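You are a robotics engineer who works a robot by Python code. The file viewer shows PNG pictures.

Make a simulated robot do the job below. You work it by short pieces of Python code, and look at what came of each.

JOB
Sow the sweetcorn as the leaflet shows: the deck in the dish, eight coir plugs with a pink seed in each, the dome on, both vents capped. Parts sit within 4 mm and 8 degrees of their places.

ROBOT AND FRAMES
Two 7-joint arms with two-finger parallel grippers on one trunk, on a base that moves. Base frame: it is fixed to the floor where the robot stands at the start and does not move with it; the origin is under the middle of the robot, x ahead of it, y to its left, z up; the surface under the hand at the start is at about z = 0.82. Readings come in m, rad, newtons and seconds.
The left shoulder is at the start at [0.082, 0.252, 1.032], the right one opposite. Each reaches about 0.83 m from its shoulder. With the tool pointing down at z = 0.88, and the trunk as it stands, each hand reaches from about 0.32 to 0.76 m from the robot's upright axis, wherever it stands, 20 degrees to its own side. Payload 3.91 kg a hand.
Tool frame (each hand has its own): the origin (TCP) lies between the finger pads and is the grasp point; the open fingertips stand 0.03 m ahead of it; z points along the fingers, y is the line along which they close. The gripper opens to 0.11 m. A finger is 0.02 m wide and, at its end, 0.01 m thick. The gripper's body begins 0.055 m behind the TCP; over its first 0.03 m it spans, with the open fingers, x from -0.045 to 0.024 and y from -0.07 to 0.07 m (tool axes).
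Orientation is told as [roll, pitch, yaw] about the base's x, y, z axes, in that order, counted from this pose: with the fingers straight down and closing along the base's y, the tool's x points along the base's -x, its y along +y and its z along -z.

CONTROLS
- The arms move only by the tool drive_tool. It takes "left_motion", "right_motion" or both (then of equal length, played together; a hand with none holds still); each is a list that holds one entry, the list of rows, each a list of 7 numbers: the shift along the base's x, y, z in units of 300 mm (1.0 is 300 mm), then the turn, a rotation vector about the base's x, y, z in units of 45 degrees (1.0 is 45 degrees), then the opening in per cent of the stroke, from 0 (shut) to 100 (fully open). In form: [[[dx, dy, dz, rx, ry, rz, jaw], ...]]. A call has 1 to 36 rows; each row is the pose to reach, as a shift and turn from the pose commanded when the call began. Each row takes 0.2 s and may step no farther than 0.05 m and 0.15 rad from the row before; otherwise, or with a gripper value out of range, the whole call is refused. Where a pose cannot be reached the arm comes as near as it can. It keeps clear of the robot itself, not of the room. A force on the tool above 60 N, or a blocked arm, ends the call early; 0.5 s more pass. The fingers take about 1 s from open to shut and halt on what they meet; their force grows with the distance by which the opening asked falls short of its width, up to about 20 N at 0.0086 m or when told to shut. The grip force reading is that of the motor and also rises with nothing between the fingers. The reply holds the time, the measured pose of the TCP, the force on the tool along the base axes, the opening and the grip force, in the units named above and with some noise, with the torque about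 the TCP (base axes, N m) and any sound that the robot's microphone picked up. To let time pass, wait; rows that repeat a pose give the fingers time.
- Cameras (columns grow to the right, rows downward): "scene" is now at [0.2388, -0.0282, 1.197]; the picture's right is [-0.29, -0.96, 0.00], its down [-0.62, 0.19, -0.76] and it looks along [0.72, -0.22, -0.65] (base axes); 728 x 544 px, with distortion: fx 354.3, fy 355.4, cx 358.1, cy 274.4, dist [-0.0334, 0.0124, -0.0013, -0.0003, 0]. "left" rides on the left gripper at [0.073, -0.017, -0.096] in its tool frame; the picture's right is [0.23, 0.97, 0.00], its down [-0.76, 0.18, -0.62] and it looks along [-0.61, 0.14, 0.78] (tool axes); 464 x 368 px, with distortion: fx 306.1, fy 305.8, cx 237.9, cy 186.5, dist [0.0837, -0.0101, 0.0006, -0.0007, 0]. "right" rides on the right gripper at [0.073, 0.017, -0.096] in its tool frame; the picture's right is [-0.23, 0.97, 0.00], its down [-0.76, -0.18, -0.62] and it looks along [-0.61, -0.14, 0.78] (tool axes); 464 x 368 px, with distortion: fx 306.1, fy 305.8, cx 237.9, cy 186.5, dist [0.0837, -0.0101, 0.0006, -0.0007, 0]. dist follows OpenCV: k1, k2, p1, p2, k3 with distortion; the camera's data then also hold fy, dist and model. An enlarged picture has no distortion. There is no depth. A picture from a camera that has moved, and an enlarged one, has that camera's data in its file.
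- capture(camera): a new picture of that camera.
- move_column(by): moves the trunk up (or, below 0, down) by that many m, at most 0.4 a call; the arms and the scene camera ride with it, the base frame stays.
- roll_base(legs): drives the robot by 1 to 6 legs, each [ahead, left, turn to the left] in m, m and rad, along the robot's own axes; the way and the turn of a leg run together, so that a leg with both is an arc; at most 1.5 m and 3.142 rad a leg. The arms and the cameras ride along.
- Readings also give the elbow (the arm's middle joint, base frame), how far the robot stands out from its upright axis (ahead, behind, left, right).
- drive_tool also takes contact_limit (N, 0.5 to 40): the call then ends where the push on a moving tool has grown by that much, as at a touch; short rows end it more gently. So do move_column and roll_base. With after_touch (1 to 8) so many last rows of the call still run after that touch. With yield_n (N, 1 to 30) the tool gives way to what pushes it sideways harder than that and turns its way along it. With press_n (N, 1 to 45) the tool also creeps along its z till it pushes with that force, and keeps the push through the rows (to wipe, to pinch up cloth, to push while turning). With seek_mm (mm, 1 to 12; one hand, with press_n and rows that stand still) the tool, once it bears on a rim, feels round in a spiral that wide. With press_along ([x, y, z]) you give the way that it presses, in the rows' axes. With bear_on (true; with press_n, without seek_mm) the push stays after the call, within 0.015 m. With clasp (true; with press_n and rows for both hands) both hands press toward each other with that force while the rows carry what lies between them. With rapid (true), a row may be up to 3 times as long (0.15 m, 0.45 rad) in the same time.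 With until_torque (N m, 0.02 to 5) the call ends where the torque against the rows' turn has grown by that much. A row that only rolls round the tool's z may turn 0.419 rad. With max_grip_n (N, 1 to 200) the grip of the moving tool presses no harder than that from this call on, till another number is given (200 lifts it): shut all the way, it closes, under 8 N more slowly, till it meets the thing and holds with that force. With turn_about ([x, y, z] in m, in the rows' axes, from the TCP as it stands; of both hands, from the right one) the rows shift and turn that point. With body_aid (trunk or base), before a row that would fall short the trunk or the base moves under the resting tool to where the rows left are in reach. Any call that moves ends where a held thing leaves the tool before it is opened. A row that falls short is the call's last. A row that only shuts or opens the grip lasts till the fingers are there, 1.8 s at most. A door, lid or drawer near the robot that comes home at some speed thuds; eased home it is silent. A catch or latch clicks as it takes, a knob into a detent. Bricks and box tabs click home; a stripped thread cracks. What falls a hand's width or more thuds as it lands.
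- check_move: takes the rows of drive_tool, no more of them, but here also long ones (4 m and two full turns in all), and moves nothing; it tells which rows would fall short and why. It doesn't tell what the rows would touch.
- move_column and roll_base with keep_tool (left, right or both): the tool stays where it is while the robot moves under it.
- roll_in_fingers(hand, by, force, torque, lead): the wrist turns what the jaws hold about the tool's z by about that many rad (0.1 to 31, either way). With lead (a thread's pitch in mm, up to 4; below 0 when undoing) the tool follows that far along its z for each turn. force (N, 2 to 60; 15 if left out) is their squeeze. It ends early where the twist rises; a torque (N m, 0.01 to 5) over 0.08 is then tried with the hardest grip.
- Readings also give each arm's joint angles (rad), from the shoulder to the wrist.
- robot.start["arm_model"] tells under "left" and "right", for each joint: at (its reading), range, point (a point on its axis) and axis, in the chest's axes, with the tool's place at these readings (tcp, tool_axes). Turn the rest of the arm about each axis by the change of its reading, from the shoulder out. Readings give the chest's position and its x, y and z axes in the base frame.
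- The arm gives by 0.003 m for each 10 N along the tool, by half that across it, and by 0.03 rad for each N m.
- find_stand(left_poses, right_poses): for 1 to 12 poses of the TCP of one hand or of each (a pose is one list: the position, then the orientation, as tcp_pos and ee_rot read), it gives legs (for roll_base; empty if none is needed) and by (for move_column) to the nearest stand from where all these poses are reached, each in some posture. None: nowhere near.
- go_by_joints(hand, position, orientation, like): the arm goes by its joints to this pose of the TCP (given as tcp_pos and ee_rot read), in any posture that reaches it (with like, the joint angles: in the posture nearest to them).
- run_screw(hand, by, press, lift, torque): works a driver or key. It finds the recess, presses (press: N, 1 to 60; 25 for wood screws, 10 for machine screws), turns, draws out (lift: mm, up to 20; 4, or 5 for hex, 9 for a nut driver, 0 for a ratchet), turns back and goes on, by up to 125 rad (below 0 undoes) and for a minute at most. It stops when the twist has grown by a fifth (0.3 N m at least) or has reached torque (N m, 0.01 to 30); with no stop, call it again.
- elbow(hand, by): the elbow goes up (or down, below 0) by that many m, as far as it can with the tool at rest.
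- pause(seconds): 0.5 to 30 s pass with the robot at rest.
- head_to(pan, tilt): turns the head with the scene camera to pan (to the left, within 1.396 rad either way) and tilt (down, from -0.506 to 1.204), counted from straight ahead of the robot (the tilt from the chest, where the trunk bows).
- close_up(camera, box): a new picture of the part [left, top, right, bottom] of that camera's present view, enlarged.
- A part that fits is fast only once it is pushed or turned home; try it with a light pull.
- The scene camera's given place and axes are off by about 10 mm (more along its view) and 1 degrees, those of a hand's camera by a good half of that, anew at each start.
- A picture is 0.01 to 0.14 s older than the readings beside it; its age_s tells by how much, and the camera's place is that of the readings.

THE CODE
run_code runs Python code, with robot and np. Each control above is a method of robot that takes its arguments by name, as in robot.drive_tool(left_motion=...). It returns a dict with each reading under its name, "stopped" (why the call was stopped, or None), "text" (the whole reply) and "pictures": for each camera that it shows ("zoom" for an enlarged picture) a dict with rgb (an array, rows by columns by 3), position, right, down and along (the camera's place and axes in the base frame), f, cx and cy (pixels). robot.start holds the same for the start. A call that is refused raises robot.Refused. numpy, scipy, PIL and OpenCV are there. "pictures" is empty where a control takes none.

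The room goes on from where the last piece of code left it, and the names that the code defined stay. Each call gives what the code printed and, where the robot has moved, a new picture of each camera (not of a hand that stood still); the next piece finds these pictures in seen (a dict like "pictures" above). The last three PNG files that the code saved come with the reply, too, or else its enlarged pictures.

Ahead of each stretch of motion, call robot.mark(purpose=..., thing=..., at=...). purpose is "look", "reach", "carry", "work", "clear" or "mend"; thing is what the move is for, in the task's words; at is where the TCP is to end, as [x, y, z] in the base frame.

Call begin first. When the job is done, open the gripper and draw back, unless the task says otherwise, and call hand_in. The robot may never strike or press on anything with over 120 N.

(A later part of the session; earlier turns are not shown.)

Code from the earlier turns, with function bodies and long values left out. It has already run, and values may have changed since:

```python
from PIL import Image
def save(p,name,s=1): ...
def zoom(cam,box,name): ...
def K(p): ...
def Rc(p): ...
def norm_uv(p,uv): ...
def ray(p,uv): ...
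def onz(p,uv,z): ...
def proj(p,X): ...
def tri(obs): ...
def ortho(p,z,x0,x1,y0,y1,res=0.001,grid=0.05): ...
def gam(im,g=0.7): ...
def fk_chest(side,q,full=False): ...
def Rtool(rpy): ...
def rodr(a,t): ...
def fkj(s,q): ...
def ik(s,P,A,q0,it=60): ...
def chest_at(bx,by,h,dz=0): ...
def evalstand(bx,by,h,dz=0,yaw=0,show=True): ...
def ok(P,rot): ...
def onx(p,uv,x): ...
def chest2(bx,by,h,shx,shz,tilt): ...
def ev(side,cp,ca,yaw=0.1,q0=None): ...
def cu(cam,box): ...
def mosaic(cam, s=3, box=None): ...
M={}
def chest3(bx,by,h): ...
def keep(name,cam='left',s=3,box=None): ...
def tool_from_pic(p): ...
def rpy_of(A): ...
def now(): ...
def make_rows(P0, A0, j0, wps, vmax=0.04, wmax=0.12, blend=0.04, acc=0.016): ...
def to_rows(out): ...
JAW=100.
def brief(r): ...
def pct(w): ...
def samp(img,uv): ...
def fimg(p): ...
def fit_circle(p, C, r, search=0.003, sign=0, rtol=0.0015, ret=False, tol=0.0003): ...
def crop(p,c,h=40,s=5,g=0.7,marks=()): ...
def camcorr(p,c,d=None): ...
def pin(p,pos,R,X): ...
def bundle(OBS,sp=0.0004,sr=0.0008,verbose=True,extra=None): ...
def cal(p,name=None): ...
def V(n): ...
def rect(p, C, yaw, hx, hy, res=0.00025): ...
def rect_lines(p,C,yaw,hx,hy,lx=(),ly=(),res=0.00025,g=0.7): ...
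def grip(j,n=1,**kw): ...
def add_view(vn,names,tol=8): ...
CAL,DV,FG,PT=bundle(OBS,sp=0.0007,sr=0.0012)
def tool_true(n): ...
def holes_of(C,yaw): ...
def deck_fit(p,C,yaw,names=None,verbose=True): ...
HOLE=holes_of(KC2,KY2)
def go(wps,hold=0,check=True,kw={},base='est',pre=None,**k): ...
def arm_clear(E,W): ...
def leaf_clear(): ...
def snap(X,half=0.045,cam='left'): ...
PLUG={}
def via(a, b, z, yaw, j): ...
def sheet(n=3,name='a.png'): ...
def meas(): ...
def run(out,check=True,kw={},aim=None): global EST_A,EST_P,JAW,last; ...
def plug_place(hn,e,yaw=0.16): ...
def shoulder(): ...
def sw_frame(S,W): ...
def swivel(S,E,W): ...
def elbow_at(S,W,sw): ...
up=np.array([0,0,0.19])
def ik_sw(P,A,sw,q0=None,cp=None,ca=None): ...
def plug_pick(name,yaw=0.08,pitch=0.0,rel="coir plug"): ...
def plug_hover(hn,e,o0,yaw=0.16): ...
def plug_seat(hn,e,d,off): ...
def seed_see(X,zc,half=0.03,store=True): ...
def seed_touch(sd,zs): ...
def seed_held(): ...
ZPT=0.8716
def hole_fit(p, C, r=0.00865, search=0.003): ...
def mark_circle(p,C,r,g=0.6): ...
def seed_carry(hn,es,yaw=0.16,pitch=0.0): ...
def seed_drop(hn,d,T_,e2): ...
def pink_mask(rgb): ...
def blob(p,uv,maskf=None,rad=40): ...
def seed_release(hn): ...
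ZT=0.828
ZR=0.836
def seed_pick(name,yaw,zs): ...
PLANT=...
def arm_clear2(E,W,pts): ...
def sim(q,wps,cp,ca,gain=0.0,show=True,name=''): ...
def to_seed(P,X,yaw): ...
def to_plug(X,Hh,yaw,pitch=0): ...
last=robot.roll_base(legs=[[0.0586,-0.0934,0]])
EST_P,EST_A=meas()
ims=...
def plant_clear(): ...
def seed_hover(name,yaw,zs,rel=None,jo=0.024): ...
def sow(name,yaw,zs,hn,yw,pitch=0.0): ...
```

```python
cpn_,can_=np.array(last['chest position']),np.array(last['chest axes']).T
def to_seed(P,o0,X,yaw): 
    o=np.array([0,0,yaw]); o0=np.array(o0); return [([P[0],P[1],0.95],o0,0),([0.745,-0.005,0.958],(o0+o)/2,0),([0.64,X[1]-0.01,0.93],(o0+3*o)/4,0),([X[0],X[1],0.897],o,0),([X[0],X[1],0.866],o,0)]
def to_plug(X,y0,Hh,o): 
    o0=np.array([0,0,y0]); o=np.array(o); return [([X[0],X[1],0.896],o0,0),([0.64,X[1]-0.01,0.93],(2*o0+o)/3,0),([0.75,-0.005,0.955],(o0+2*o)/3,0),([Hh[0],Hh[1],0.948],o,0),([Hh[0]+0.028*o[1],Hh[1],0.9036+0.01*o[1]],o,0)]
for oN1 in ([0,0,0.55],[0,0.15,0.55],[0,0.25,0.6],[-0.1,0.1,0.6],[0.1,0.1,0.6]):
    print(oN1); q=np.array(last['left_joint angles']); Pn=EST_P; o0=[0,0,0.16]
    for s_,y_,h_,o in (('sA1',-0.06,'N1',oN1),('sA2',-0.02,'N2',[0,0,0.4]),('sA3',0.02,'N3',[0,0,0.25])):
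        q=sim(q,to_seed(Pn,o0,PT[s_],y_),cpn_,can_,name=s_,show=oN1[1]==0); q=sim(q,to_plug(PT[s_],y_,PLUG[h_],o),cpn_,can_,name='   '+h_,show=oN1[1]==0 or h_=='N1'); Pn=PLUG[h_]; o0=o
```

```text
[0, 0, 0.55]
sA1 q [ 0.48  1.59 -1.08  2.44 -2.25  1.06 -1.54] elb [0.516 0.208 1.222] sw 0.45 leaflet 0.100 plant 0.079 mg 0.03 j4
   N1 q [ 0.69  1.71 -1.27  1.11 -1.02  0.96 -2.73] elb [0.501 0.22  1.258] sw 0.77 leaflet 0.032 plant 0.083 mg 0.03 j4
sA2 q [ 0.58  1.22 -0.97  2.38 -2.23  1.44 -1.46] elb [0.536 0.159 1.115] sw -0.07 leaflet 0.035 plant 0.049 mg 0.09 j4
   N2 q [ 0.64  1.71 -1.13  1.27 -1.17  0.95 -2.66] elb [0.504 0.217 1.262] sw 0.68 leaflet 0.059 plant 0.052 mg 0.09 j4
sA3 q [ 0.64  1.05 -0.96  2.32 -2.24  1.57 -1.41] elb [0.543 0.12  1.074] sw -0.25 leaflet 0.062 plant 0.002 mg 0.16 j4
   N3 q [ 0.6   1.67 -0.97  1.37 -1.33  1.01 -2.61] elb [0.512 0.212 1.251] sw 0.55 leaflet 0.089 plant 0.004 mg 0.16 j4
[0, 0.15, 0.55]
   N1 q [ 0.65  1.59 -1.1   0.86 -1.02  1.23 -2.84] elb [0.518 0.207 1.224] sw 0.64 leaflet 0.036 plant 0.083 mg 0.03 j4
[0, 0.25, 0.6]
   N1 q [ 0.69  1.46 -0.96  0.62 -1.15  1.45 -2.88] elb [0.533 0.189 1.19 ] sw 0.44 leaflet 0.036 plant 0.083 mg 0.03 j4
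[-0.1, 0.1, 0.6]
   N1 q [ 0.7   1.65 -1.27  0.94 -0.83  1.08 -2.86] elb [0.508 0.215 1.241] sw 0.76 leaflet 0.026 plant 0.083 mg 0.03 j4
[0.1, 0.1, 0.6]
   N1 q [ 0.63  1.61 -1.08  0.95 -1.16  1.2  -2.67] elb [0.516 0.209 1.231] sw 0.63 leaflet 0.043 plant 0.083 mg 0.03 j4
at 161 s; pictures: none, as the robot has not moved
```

```python
S=shoulder(); sw0=swivel(S,np.array(last['left_elbow']),np.array(last['left_tcp_pos'])+up); print(sw0,last['left_elbow'],last['left_joint angles'])
q_=np.array(last['left_joint angles'])
for sw in np.arange(sw0+0.05,sw0+0.5,0.05):
    q_,e_,mg,W=ik_sw(EST_P,EST_A,sw,q_)
    if round((sw-sw0)/0.05)%2: continue
    print('sw %.2f'%sw,'elbow dz %.3f'%(W[3][2]-last['left_elbow'][2]),q_.round(2)); q=q_.copy(); Pn=EST_P; o0=[0,0,0.16]
    for s_,y_,h_,o in (('sA3',0.02,'N1',[0.05,0.1,0.6]),('sA2',-0.02,'N2',[0,0,0.4]),('sA1',-0.06,'N3',[0,0,0.25])):
        q=sim(q,to_seed(Pn,o0,PT[s_],y_),cpn_,can_,name='  '+s_); q=sim(q,to_plug(PT[s_],y_,PLUG[h_],o),cpn_,can_,name='     '+h_,show=h_=='N1'); Pn=PLUG[h_]; o0=o
```

```text
0.06043139472729933 [0.5522, 0.1677, 1.1701] [0.799, 1.344, -0.759, 1.059, -1.655, 1.323, -2.717]
sw 0.16 elbow dz 0.013 [ 0.99  1.37 -1.04  1.05 -1.57  1.27 -2.72]
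  sA3 q [ 0.87  1.11 -1.22  2.32 -2.2   1.47 -1.33] elb [0.564 0.114 1.104] sw -0.12 leaflet 0.106 plant 0.036 mg 0.16 j4
     N1 q [ 0.86  1.62 -1.32  0.95 -1.1   1.17 -2.71] elb [0.512 0.212 1.232] sw 0.64 leaflet 0.038 plant 0.039 mg 0.16 j4
  sA2 q [ 0.79  1.26 -1.2   2.38 -2.21  1.37 -1.41] elb [0.55  0.153 1.134] sw 0.02 leaflet 0.041 plant 0.067 mg 0.09 j4
  sA1 q [ 0.69  1.59 -1.29  2.44 -2.25  1.07 -1.55] elb [0.516 0.209 1.221] sw 0.44 leaflet 0.059 plant 0.078 mg 0.03 j4
sw 0.26 elbow dz 0.026 [ 1.23  1.39 -1.36  1.05 -1.48  1.22 -2.72]
  sA3 q [ 1.11  1.13 -1.51  2.32 -2.16  1.37 -1.26] elb [0.583 0.105 1.133] sw 0.01 leaflet 0.113 plant 0.069 mg 0.16 j4
     N1 q [ 1.16  1.62 -1.59  0.95 -1.13  1.18 -2.7 ] elb [0.51  0.213 1.229] sw 0.61 leaflet 0.036 plant 0.072 mg 0.16 j4
  sA2 q [ 1.06  1.28 -1.51  2.38 -2.2   1.3  -1.35] elb [0.564 0.145 1.156] sw 0.12 leaflet 0.039 plant 0.087 mg 0.09 j4
  sA1 q [ 1.01  1.59 -1.6   2.44 -2.25  1.07 -1.55] elb [0.515 0.209 1.22 ] sw 0.44 leaflet 0.054 plant 0.078 mg 0.03 j4
sw 0.36 elbow dz 0.038 [ 1.5   1.39 -1.71  1.05 -1.39  1.17 -2.73]
  sA3 q [ 1.39  1.12 -1.82  2.32 -2.14  1.26 -1.19] elb [0.6   0.091 1.164] sw 0.14 leaflet 0.121 plant 0.106 mg 0.16 j4
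     N1 q [ 1.51  1.62 -1.9   0.95 -1.17  1.2  -2.69] elb [0.508 0.215 1.225] sw 0.57 leaflet 0.034 plant 0.108 mg 0.16 j4
  sA2 q [ 1.37  1.27 -1.85  2.38 -2.18  1.22 -1.3 ] elb [0.578 0.134 1.178] sw 0.22 leaflet 0.036 plant 0.109 mg 0.09 j4
  sA1 q [ 1.35  1.59 -1.94  2.44 -2.25  1.08 -1.55] elb [0.514 0.21  1.219] sw 0.43 leaflet 0.050 plant 0.078 mg 0.03 j4
sw 0.46 elbow dz 0.050 [ 1.75  1.38 -2.05  1.05 -1.3   1.12 -2.74]
  sA3 q [ 1.65  1.07 -2.11  2.32 -2.12  1.15 -1.11] elb [0.615 0.072 1.195] sw 0.28 leaflet 0.127 plant 0.142 mg 0.16 j4
     N1 q [ 1.86  1.63 -2.21  0.95 -1.22  1.22 -2.68] elb [0.505 0.217 1.22 ] sw 0.52 leaflet 0.032 plant 0.143 mg 0.16 j4
  sA2 q [ 1.64  1.23 -2.16  2.38 -2.18  1.14 -1.23] elb [0.592 0.119 1.201] sw 0.32 leaflet 0.033 plant 0.131 mg 0.09 j4
  sA1 q [ 1.68  1.59 -2.26  2.44 -2.25  1.08 -1.56] elb [0.512 0.211 1.217] sw 0.42 leaflet 0.045 plant 0.077 mg 0.03 j4
at 161 s; pictures: none, as the robot has not moved
```

```python
robot.mark(purpose="reach",thing="pink seed",at=[0.5213,-0.1876,0.866])
go([([EST_P[0]-0.01,EST_P[1]-0.01,0.955],None,JAW)],acc=0.014)
last=robot.elbow(hand='left',by=0.035); print(last['stopped'],last['left_elbow'],last['left_joint angles'],last['left_tcp_pos'],EST_P)
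cpn_,can_=np.array(last['chest position']),np.array(last['chest axes']).T
q=sim(last['left_joint angles'],to_seed(EST_P,[0,0,0.16],PT['sA3'],0.02),cpn_,can_,name='sA3'); q=sim(q,to_plug(PT['sA3'],0.02,PLUG['N1'],[0,0.12,0.6]),cpn_,can_,name='N1')
assert last['left_joint angles'][2]<-1.2
EST_P=(EST_P+meas()[0])/2
try:
    es=seed_pick('sA3',0.02,ZR)
    d,T_,e2=seed_carry('N1',es,0.6,0.12); assert abs(e2[0]-es[0])<0.001 and leaf_clear()>0.028
    chk=seed_drop('N1',d,T_,e2)
finally: sheet(3)
```

```text
[4 rows t162.3] tcp [0.837  0.11   0.9551] [-0.001 -0.004  0.163] miss [0.6 0.4 0.1] rd-cam [-0.2  1.8 -0.2] F [0.1, 0.8, -0.1] w 0.0241 g 0.0 q4,7 1.213 -2.632 leaflet 0.106
None [0.5493, 0.1816, 1.2277] [1.67, 1.47, -1.756, 1.201, -1.471, 1.281, -2.637] [0.8372, 0.1106, 0.9552] [0.8366 0.1097 0.955 ]
sA3 q [ 1.45  1.1  -1.9   2.3  -2.14  1.23 -1.17] elb [0.603 0.086 1.174] sw 0.18 leaflet 0.128 plant 0.117 mg 0.17 j4
N1 q [ 1.57  1.6  -2.    0.9  -1.07  1.19 -2.76] elb [0.51  0.213 1.226] sw 0.61 leaflet 0.032 plant 0.119 mg 0.17 j4
[16 rows t168.1] tcp [ 0.5207 -0.1888  0.8768] [0.    0.002 0.022] miss [-0.7 -1.3 -0.2] rd-cam [-0.3  2.4 -0.2] F [-0.5, 0.7, -0.5] w 0.0241 g 0.1 q4,7 2.327 -1.173 leaflet 0.153
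seed in tool mm [-0.9  0.8 38.7] extent [ 9.2 10.8] elbow [0.6019, 0.0911, 1.1752] plant 0.117
[7 rows t170.1] tcp [ 0.5222 -0.1868  0.8656] [0.    0.002 0.022] miss [0.2 0.3 2.6] rd-cam [ 0.3 -0.4  1.8] F [0.3, 0.3, 0.3] w 0.0241 g 0.0 q4,7 2.302 -1.182 leaflet 0.155
  STOP stopped in row 7 (left hand): the force on the tool changed by as much as was asked; the c
seed at touch [ 1.7 -0.2 28. ] extent [ 9.1 10.5]
[1 rows t171.4] tcp [ 0.5218 -0.1877  0.8656] [-0.     0.     0.022] miss None rd-cam [-0.9  3.  -0. ] F [0.3, 0.8, -0.3] w 0.0102 g 3.3 q4,7 2.304 -1.178 leaflet 0.157
seed held at [ 1.1  0.1 27.8] extent [9.  8.4]
[20 rows t175.9] tcp [0.7585 0.2833 0.9168] [0.002 0.121 0.6  ] miss [-0.2  0.5 -0.7] rd-cam [-0.7  2.7  0.7] F [-0.4, 0.3, -0.3] w 0.0102 g 3.7 q4,7 0.922 -2.742 leaflet 0.037
seed held at [ 1.2  0.6 27.8] extent [9.4 9.3]
hole fit 39 vs map [0.  0.9 0. ] shift [0.2 0.8]
[4 rows t176.9] tcp [0.7592 0.2838 0.9045] [0.003 0.119 0.6  ] miss [0.4 0.1 0. ] rd-cam [ 0.6  1.4 -0.5] F [0.1, -1.0, -1.2] w 0.0102 g 3.6 q4,7 0.887 -2.77 leaflet 0.033
at release: hole minus seed (array([-0.8, -0.8,  0. ]), 29)
at 177 s; pictures: scene, left, a.png
```

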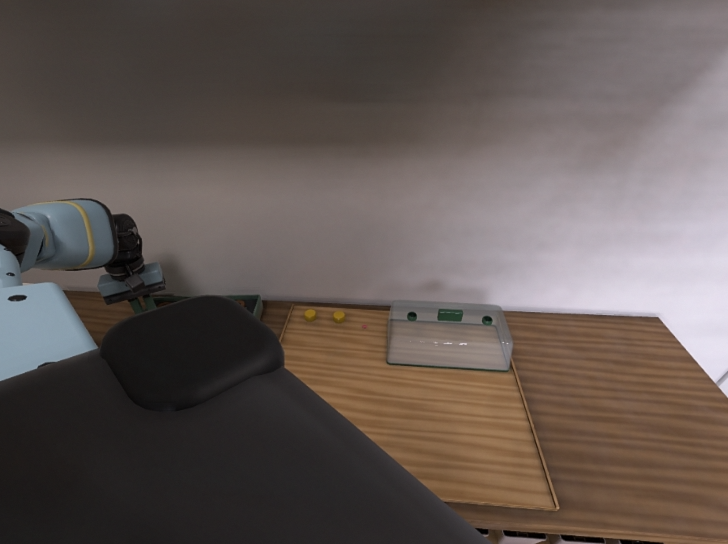

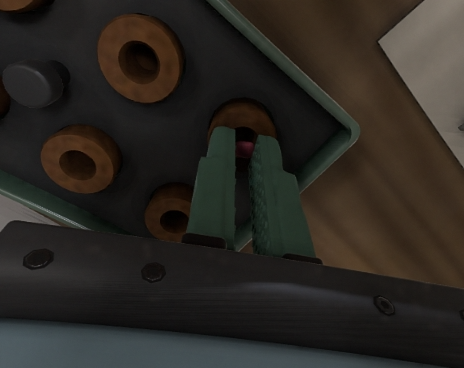

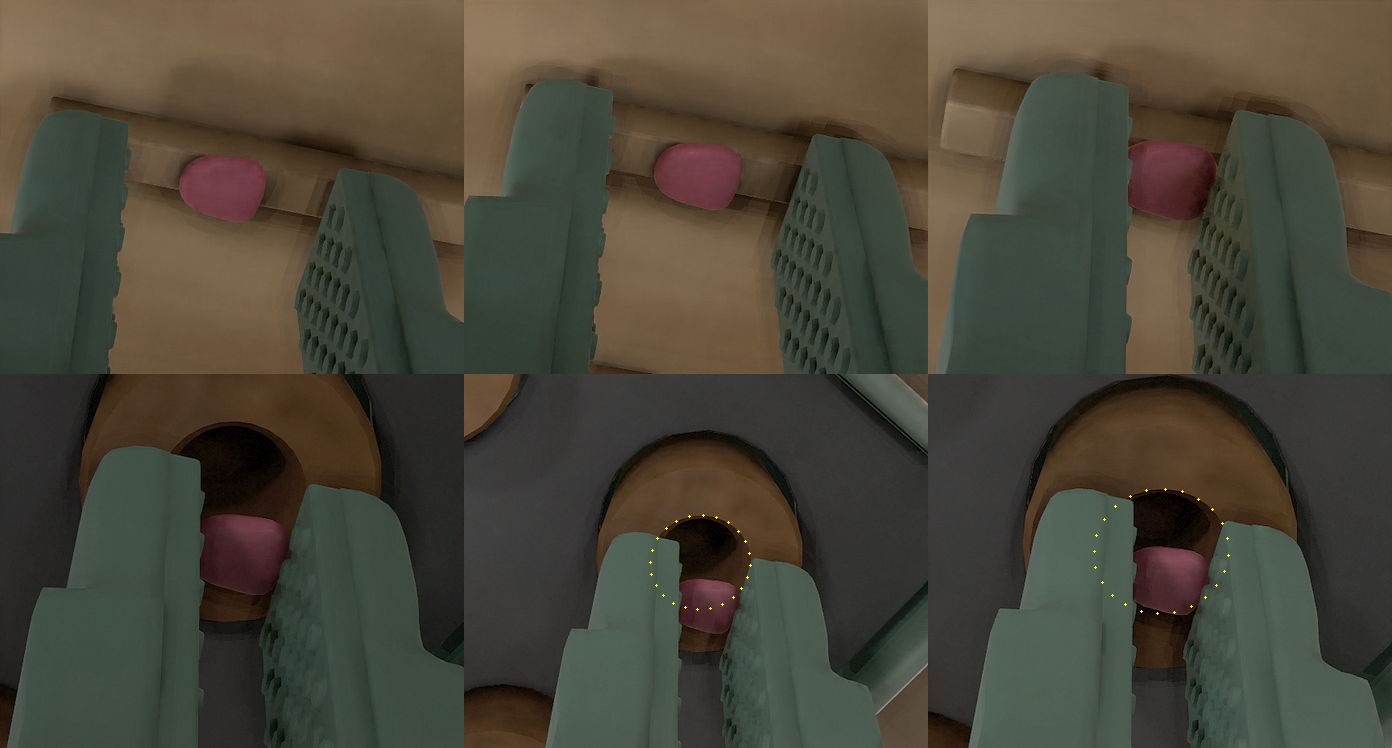

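```python
try:
    p=seed_release('N1'); assert 30<pink_mask(p['rgb']).sum()<3000
    sow('sA2',-0.02,ZR,'N2',0.4); sow('sA1',-0.06,ZR,'N3',0.25)
finally: sheet(4)
```

```text
[1 rows t177.5] tcp [0.7595 0.2828 0.9049] [0.003 0.121 0.6  ] miss None rd-cam [0.7 0.9 0.4] F [0.2, -1.0, -0.2] w 0.0239 g 0.1 q4,7 0.89 -2.766 leaflet 0.034
pink pixels in view 563
[20 rows t182.0] tcp [ 0.5197 -0.1451  0.8781] [ 0.001  0.005 -0.022] miss [-0.1 -1.3  1.1] rd-cam [-0.6  0.7 -0.3] F [0.4, -0.1, -0.8] w 0.0239 g 0.1 q4,7 2.393 -1.297 leaflet 0.124
seed in tool mm [ 0.3  1.5 40.1] extent [ 9.4 10.9] elbow [0.5784, 0.1342, 1.1851] plant 0.117
[8 rows t184.1] tcp [ 0.5199 -0.142   0.8662] [ 0.     0.004 -0.022] miss [0.7 0.6 3.2] rd-cam [-0.7  1.2  0.2] F [-0.1, 0.8, 0.8] w 0.0239 g 0.0 q4,7 2.372 -1.293 leaflet 0.124
  STOP stopped in row 8 (left hand): the force on the tool changed by as much as was asked; the c
seed at touch [ 0.  -0.4 28. ] extent [ 9.3 10.3]
[1 rows t185.5] tcp [ 0.5199 -0.142   0.8663] [ 0.     0.004 -0.022] miss None rd-cam [-0.7  1.1  0.3] F [0.4, -0.7, 0.2] w 0.0099 g 3.6 q4,7 2.374 -1.293 leaflet 0.124
seed held at [ 0.1  0.2 27.8] extent [9.3 9.2]
[18 rows t189.6] tcp [0.7623 0.2245 0.9158] [-0.005  0.     0.4  ] miss [-0.1  1.8 -0.8] rd-cam [-1.1  0.3  0. ] F [0.7, 0.3, 0.8] w 0.0099 g 4.1 q4,7 1.286 -2.606 leaflet 0.051
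seed held at [ 0.2  0.3 27.8] extent [9.7 9.3]
hole fit 50 vs map [ 0.7 -0.   0. ] shift [ 0.8 -0.4]
[4 rows t190.6] tcp [0.7629 0.2231 0.9037] [-0.005 -0.     0.4  ] miss [-0.1  0.1  0.1] rd-cam [-0.6  0.6 -0.5] F [0.0, -0.1, -0.6] w 0.0099 g 3.7 q4,7 1.264 -2.615 leaflet 0.047
at release: hole minus seed (array([-0.8,  0.2,  0. ]), 28)
[1 rows t191.2] tcp [0.763  0.2232 0.9036] [-0.005 -0.     0.4  ] miss None rd-cam [-0.5  0.7 -0.5] F [1.0, -0.5, 0.0] w 0.024 g 0.1 q4,7 1.264 -2.615 leaflet 0.047
pink pixels in view 1218
[17 rows t195.0] tcp [ 0.5168 -0.0522  0.877 ] [ 0.     0.    -0.062] miss [-0.  -0.1 -0. ] rd-cam [0.4 1.  1.1] F [0.3, 0.3, 0.1] w 0.024 g 0.1 q4,7 2.452 -1.562 leaflet 0.127
seed in tool mm [ 0.4  1.4 38.2] extent [ 9.5 10.8] elbow [0.5114, 0.2134, 1.2265] plant 0.085
[7 rows t197.0] tcp [ 0.5169 -0.0508  0.8651] [ 0.001 -0.    -0.063] miss [ 0.5 -0.1  2.1] rd-cam [-0.2 -0.8 -0.6] F [-0.2, 0.2, -0.7] w 0.024 g 0.1 q4,7 2.429 -1.552 leaflet 0.122
  STOP stopped in row 7 (left hand): the force on the tool changed by as much as was asked; the c
seed at touch [ 0.4  0.4 28. ] extent [9.5 9.9]
[1 rows t198.3] tcp [ 0.517  -0.0509  0.8652] [ 0.001 -0.    -0.063] miss None rd-cam [-0.3 -0.8 -0.6] F [-0.9, -0.2, 0.0] w 0.0095 g 12.1 q4,7 2.429 -1.55 leaflet 0.122
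seed held at [ 0.7  0.4 27.8] extent [9.1 8.9]
[15 rows t201.8] tcp [0.7722 0.1662 0.9171] [0.002 0.002 0.249] miss [-1.3 -0.1  0.5] rd-cam [-0.3  1.2  1.4] F [0.3, 0.8, 0.5] w 0.0094 g 11.1 q4,7 1.389 -2.58 leaflet 0.086
seed held at [ 0.7  0.4 27.8] extent [9.6 9.4]
hole fit 51 vs map [-0.3  0.2  0. ] shift [0.2 0.3]
[4 rows t202.9] tcp [0.7738 0.1655 0.9043] [0.003 0.002 0.25 ] miss [ 0.5 -1.   0.7] rd-cam [-0.4  1.9  0.1] F [0.2, 0.3, 0.6] w 0.0094 g 10.9 q4,7 1.372 -2.585 leaflet 0.083
at release: hole minus seed (array([0.4, 0.6, 0. ]), 28)
[1 rows t203.5] tcp [0.7739 0.1652 0.9037] [0.002 0.002 0.25 ] miss None rd-cam [-1.1  0.9 -1.1] F [-0.1, -0.2, 0.0] w 0.0238 g 0.0 q4,7 1.368 -2.587 leaflet 0.083
pink pixels in view 897
at 204 s; pictures: scene, left, a.png
```

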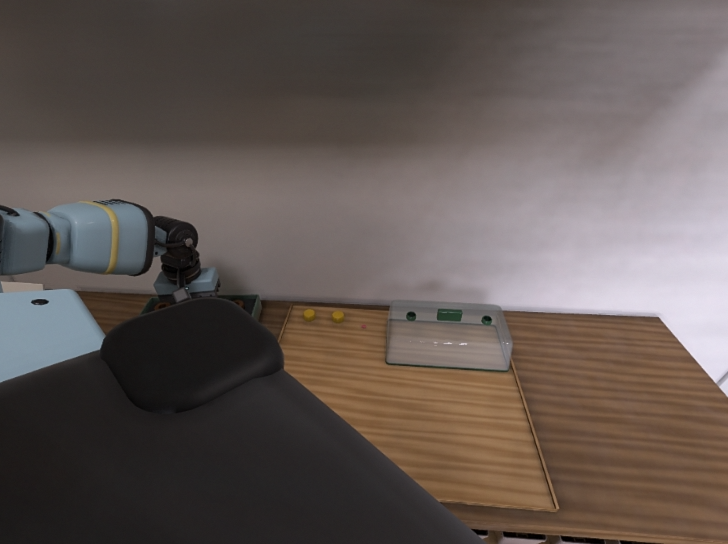

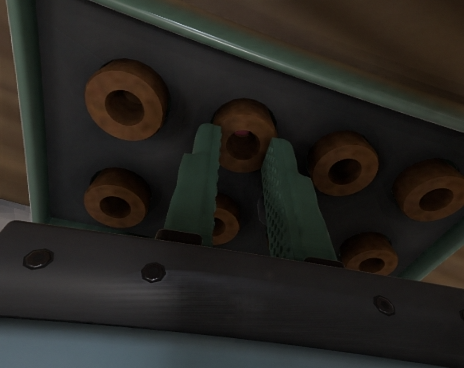

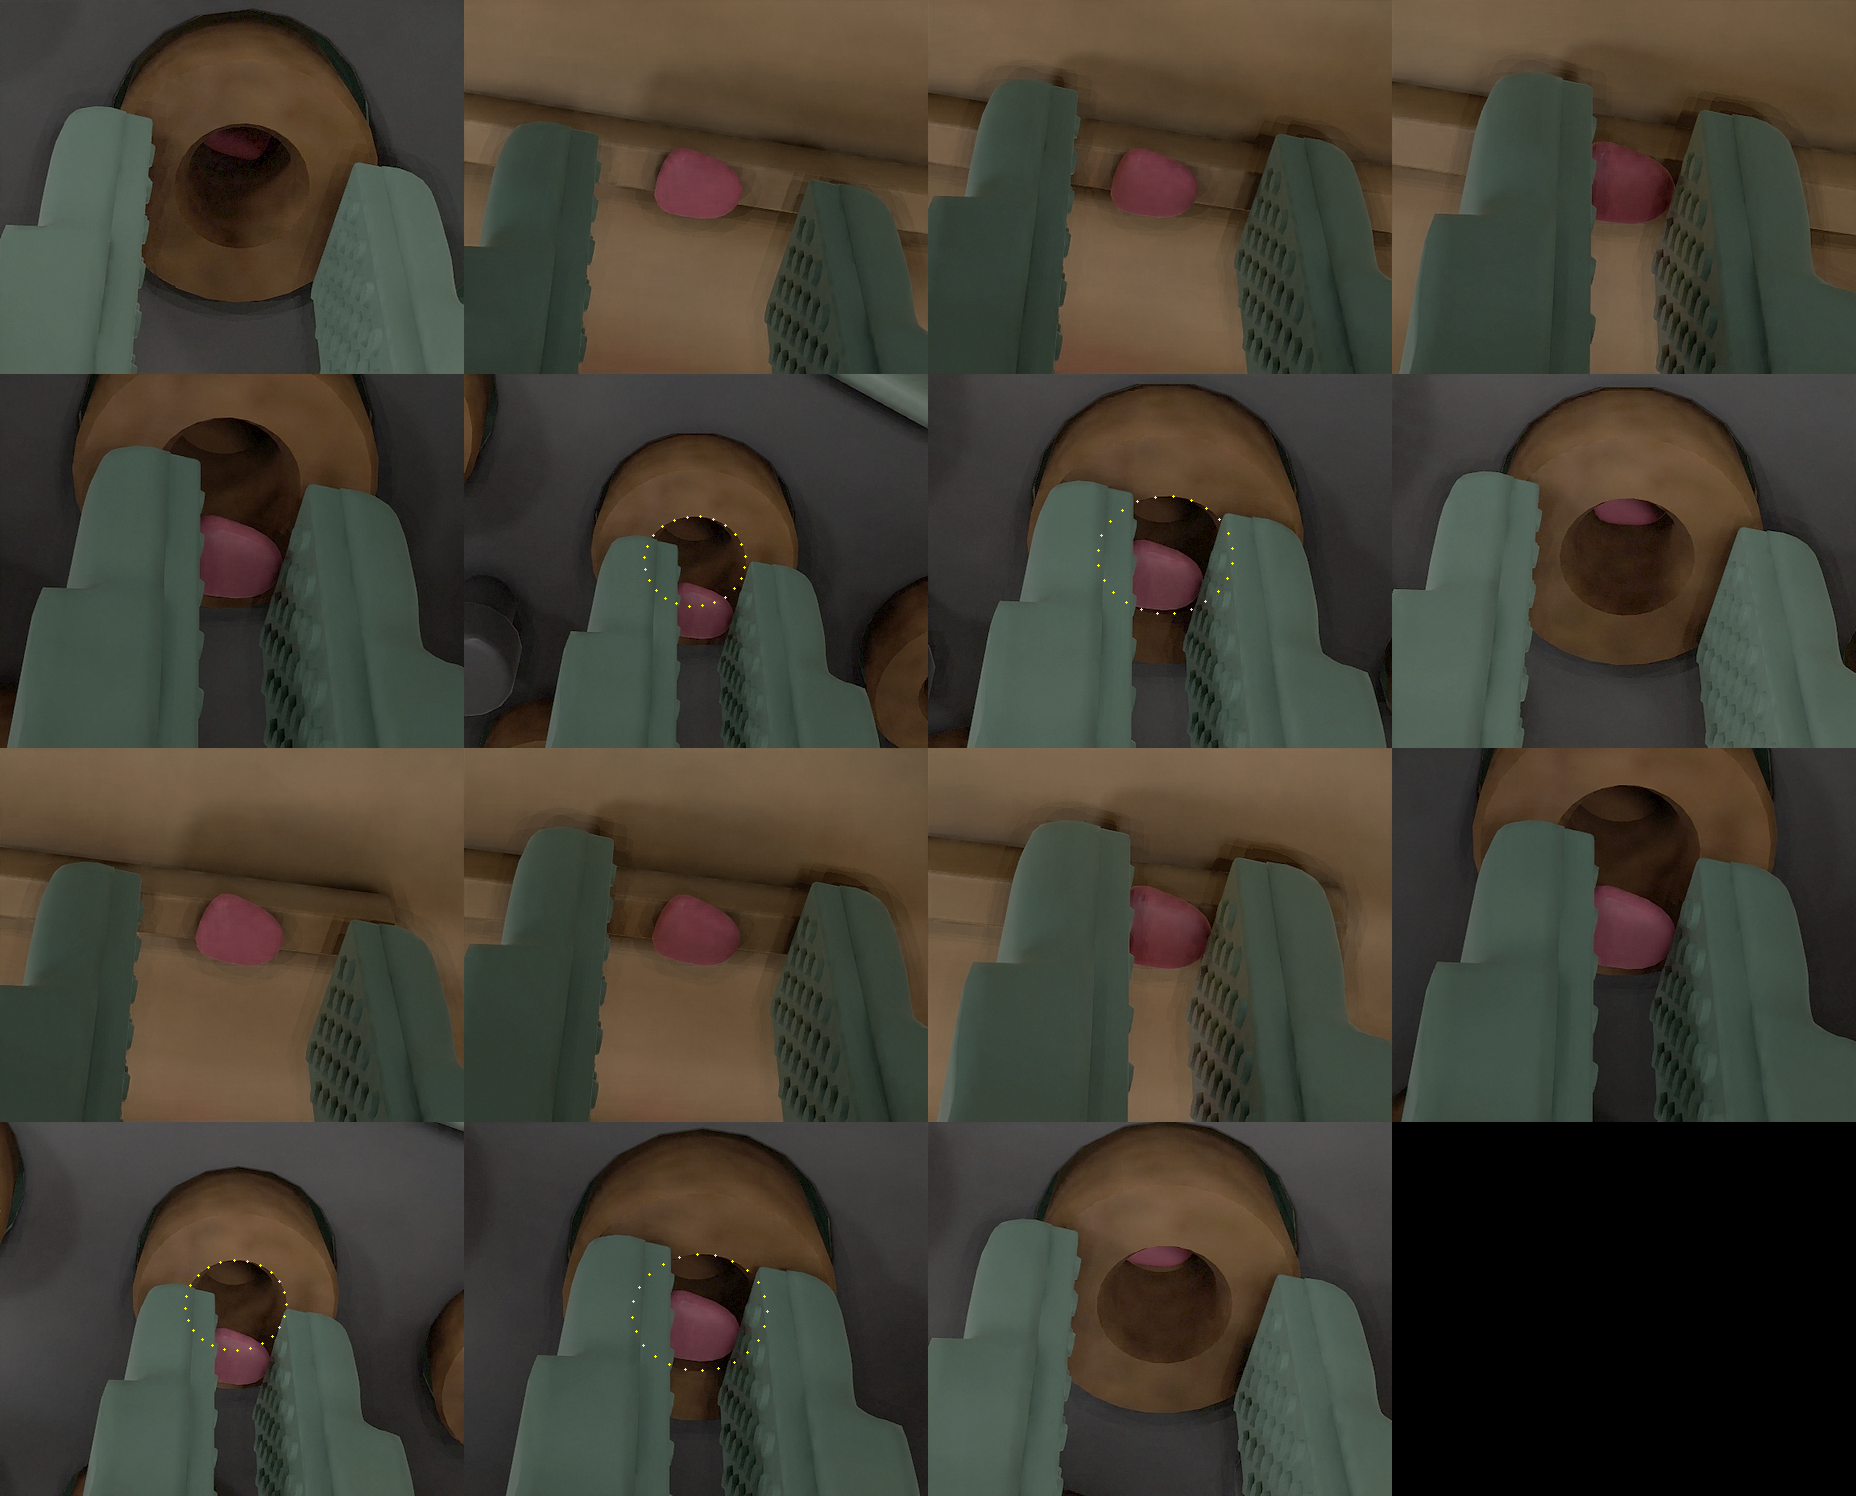

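```python
PT['s8']=np.array([0.8485,-0.184,0.830])
try:
    sd=seed_hover('s8',-0.08,ZT); assert np.linalg.norm(sd[:2])<0.004
    keep('L11',box=[0,0,464,275])
    seed_touch(sd,ZT); assert last['stopped'] and abs(EST_P[2]-ZT-0.03)<0.0025
    grip(0,max_grip_n=5); es=seed_held(); assert 0.0075<last['left_width']<0.012 and es is not None
    d,T_,e2=seed_carry('N4',es,0.16); assert abs(e2[0]-es[0])<0.001
    chk=seed_drop('N4',d,T_,e2); assert chk is not None and np.linalg.norm(chk[0][:2])<0.0016 and chk[1]>=15
    p=seed_release('N4')
finally: sheet(4)
Image.fromarray(gam(M['L11']['rgb'],0.7)).save('b.png')
```

```text
[15 rows t207.1] tcp [ 0.8481 -0.1854  0.8687] [-0.002 -0.003 -0.079] miss [-0.4 -1.4 -0.3] rd-cam [-0.4  0.2  1.1] F [0.1, 0.4, 0.3] w 0.0238 g 0.1 q4,7 1.028 -2.414 leaflet 0.229
seed in tool mm [-0.5  0.7 37.9] extent [ 9.4 10.7] elbow [0.6251, 0.005, 1.1589] plant 0.138
[7 rows t209.1] tcp [ 0.8493 -0.1842  0.8581] [-0.001 -0.003 -0.079] miss [ 0.3 -0.2  3.1] rd-cam [ 0.  -0.3 -0.3] F [-0.5, 0.1, -0.2] w 0.0238 g 0.1 q4,7 0.997 -2.429 leaflet 0.231
  STOP stopped in row 7 (left hand): the force on the tool changed by as much as was asked; the c
seed at touch [-0.2  0.2 28. ] extent [ 9.5 10.7]
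[1 rows t210.2] tcp [ 0.8493 -0.1842  0.8581] [-0.002 -0.003 -0.079] miss None rd-cam [ 0.  -0.2 -0.2] F [-0.2, 0.7, -0.3] w 0.0102 g 5.5 q4,7 0.997 -2.429 leaflet 0.231
seed held at [-0.1  0.5 27.8] extent [9.4 9.4]
[13 rows t213.3] tcp [0.78   0.1091 0.9172] [0.001 0.    0.159] miss [-0.8  0.9  0.6] rd-cam [-0.5  1.5  0.2] F [0.1, 0.4, -0.3] w 0.0102 g 5.4 q4,7 1.454 -2.513 leaflet 0.118
seed held at [-0.1  0.5 27.8] extent [9.6 9.6]
hole fit 49 vs map [-0.3 -0.8 -0. ] shift [-0.  -1.1]
[4 rows t214.2] tcp [0.7804 0.1073 0.9049] [0.003 0.    0.159] miss [-0.1 -0.4  1.3] rd-cam [-0.6  1.4  1.4] F [-0.6, 0.0, 0.5] w 0.0102 g 5.8 q4,7 1.44 -2.513 leaflet 0.116
at release: hole minus seed (array([0. , 0.1, 0. ]), 39)
[1 rows t214.8] tcp [0.7811 0.108  0.9041] [0.002 0.001 0.159] miss None rd-cam [-0.8 -0.2  1.6] F [0.2, 0.3, 0.4] w 0.0239 g 0.0 q4,7 1.438 -2.512 leaflet 0.118
pink pixels in view 549
at 215 s; pictures: scene, left, a.png, b.png
```

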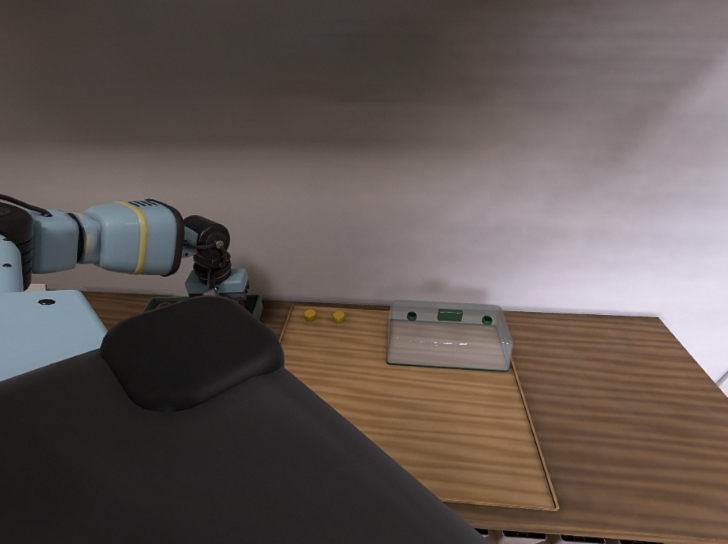

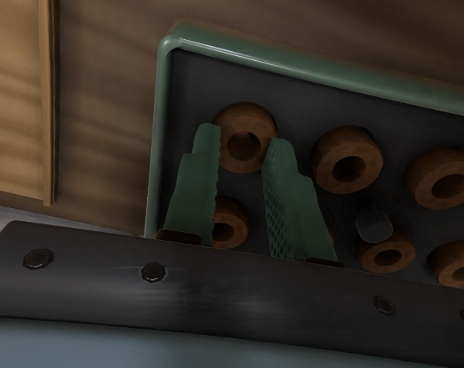

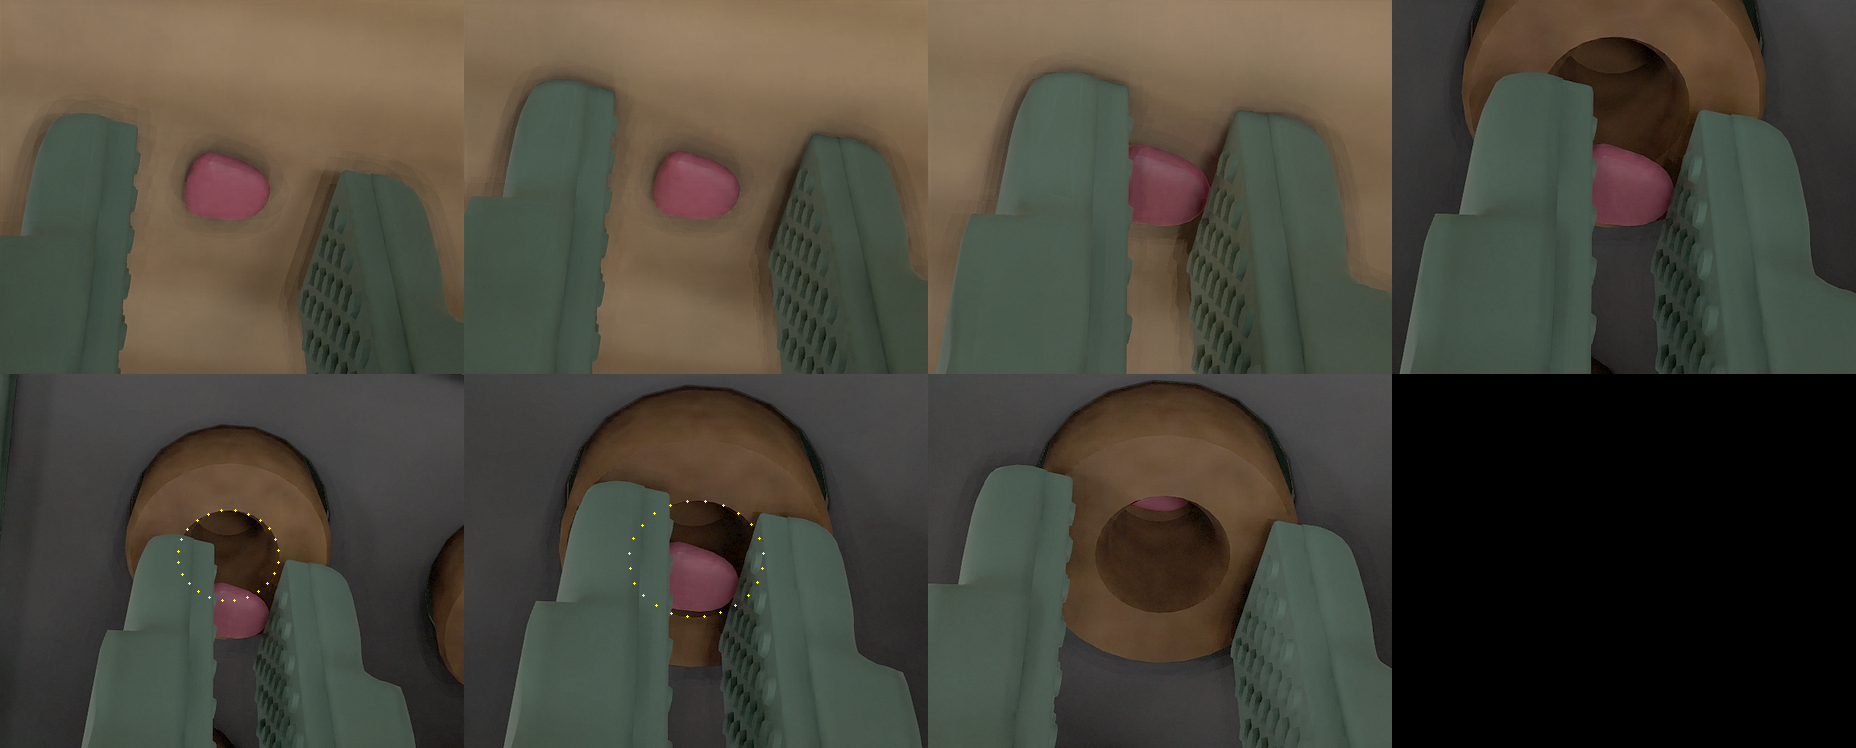

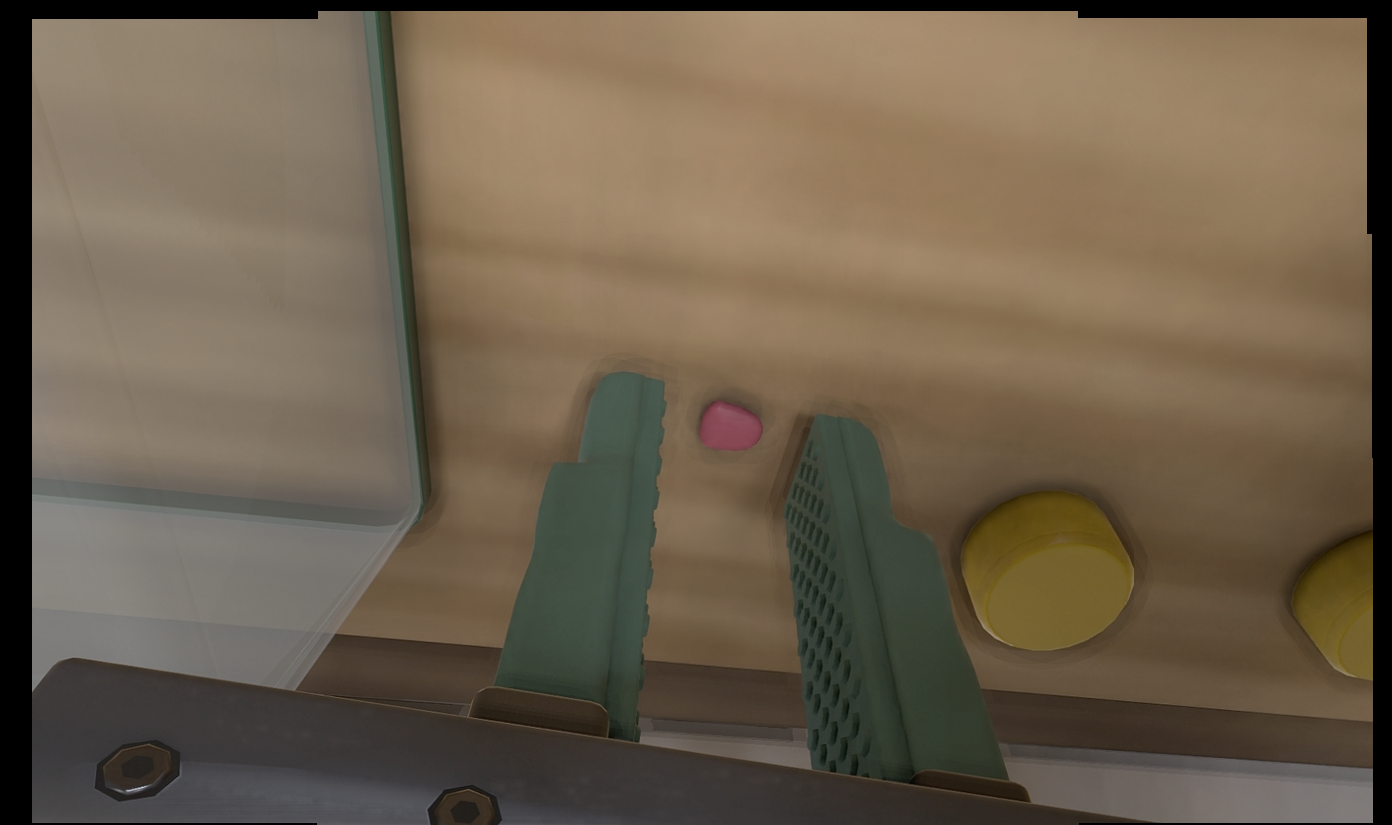

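```python
keep('L12',box=[0,0,464,275]); keep('S6','scene',5,[290,285,530,385])
DMC=np.array([0.8155,-0.3662,0.828]); DMY=0.032
ims=[rect_lines(V(n),DMC,DMY,0.08,0.14,(-0.0665,0.0665),(-0.1262,0.1262),res=0.0004,g=0.8) for n in ('L1','R0','S6','L2','L11','L8')]
Image.fromarray(np.vstack([np.hstack([ims[i],ims[i+3]]) for i in range(3)])).save('a.png')
ims=[rect_lines(V(n),[DMC[0],DMC[1],z],DMY,0.035,0.10,(-0.006,0.006),(-0.0775,-0.025,0.025,0.0775),res=0.0003,g=0.8) for z in (0.903,0.927) for n in ('L1','R0','S6')]
Image.fromarray(np.vstack([np.hstack([ims[i],ims[i+3]]) for i in range(3)])).save('b.png')
```

```text
at 215 s; pictures: a.png, b.png
```

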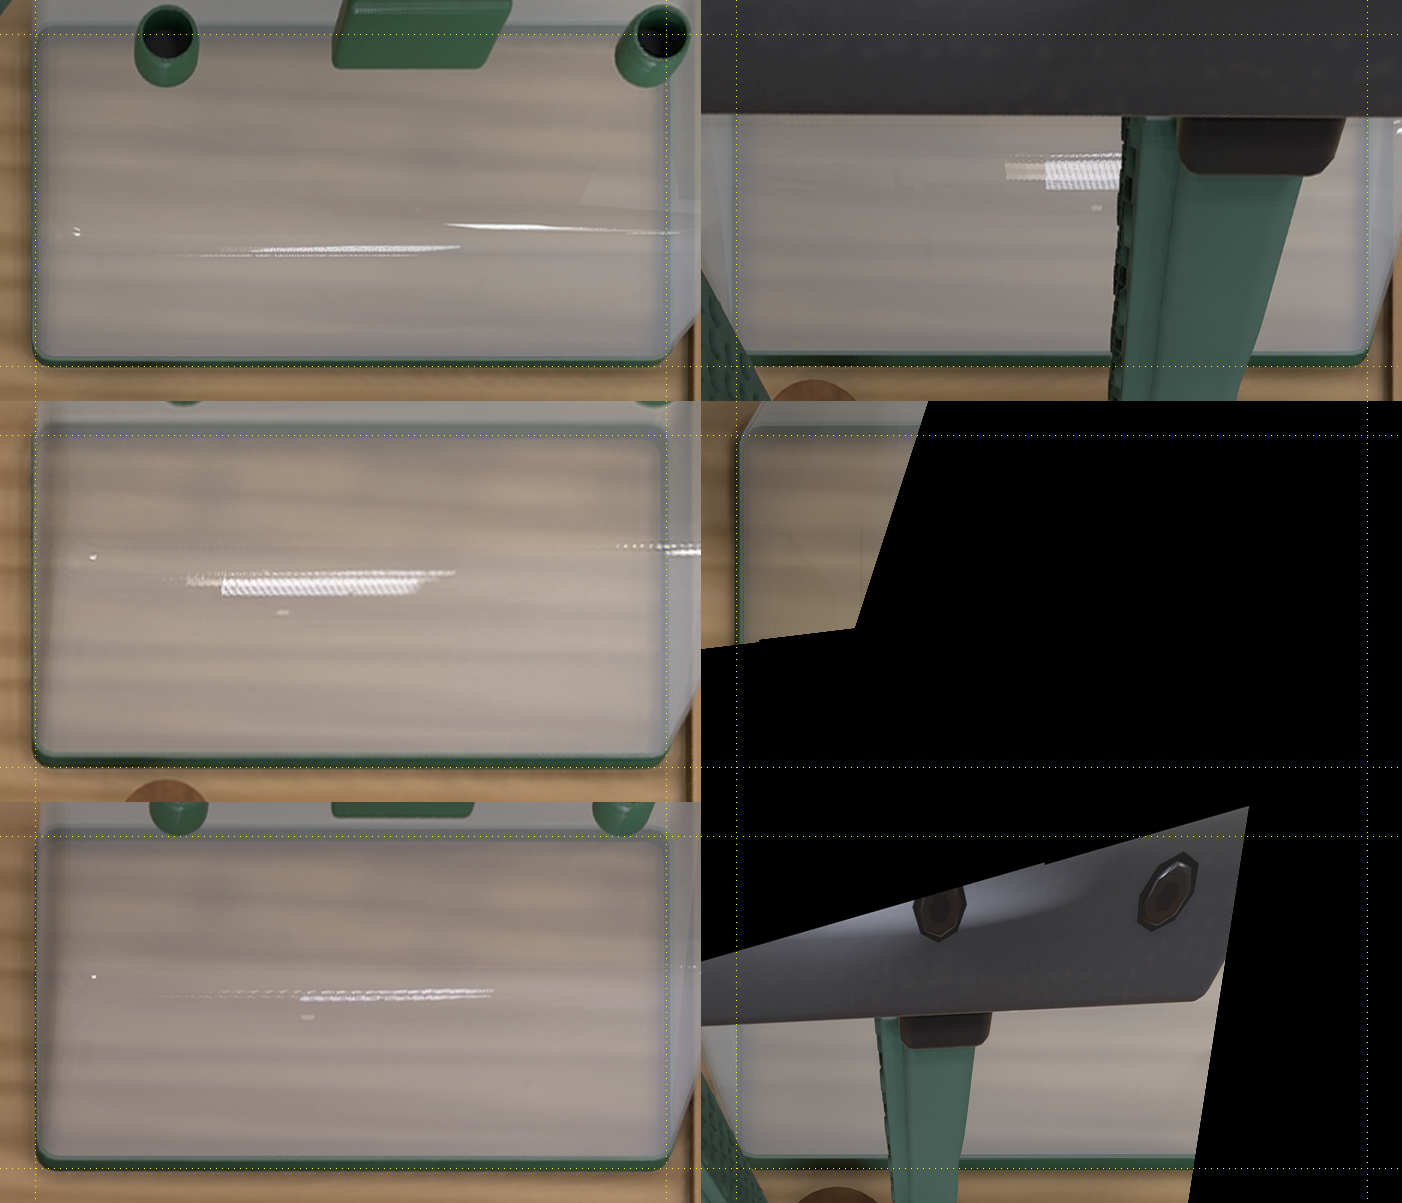

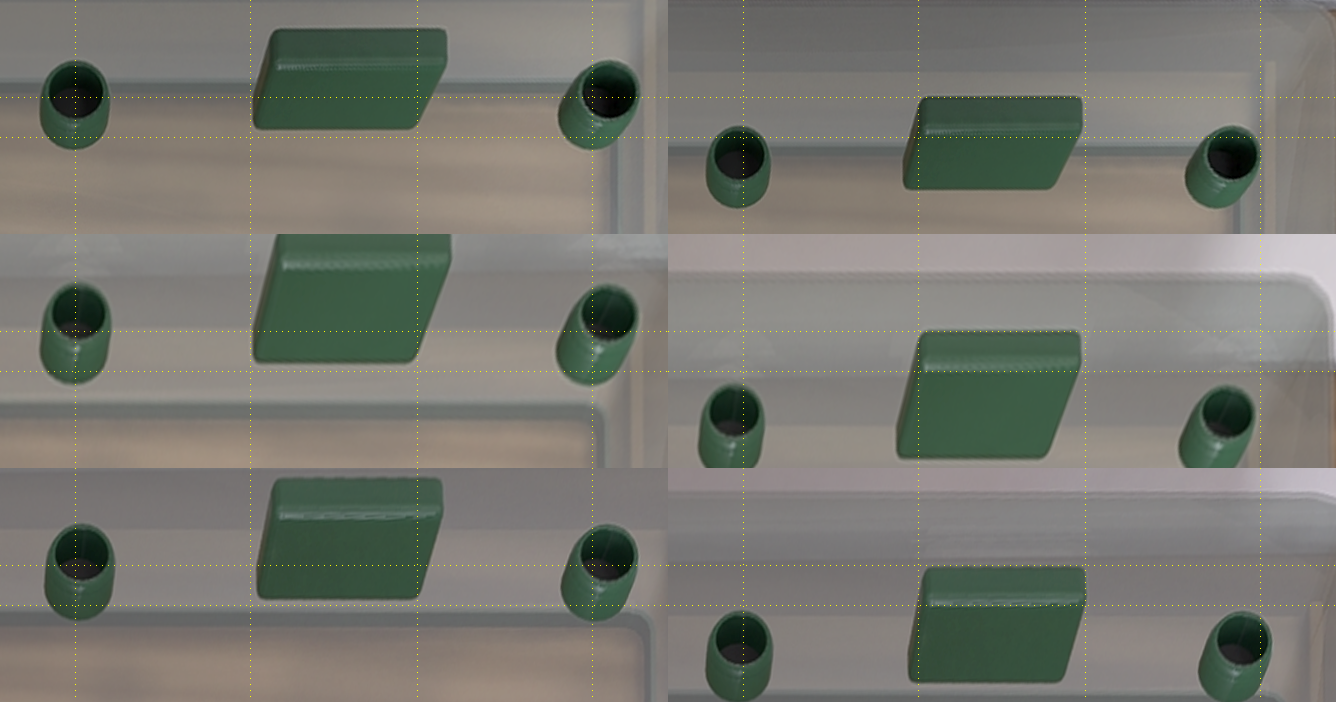

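```python
DMC=np.array([0.8162,-0.3662,0.828]); YG=DMY+np.pi/2
robot.mark(purpose="reach",thing="dome",at=[0.8162,-0.3662,0.938])
P=EST_P.copy()
go([([P[0],P[1],0.96],0.16,pct(0.026)),([0.81,-0.22,0.99],1.2,pct(0.03)),([DMC[0],DMC[1],0.985],YG,pct(0.03)),([DMC[0],DMC[1],0.938],YG,pct(0.03))],acc=0.012,blend=0.03,wmax=0.13)
keep('L13',box=[0,0,464,290])
Image.fromarray(gam(M['L13']['rgb'],0.8)).save('a.png')
ims=[rect_lines(V('L13'),DMC,DMY,0.08,0.14,(-0.067,0.067),(-0.127,0.127),res=0.0003,g=0.8),rect_lines(V('L13'),[DMC[0],DMC[1],0.927],DMY,0.04,0.14,(-0.005,0.005),(-0.0245,0.0245),res=0.0003,g=0.8)]
Image.fromarray(np.vstack(ims)).save('b.png')
```

```text
[18 rows t218.8] tcp [ 0.8155 -0.3667  0.9374] [-0.004 -0.003  1.604] miss [-0.7 -0.5 -0.6] rd-cam [-0.5  1.   1.4] F [-0.1, 1.0, 0.1] w 0.029 g 0.0 q4,7 0.827 -0.548 leaflet 0.363
at 219 s; pictures: scene, left, a.png, b.png
```

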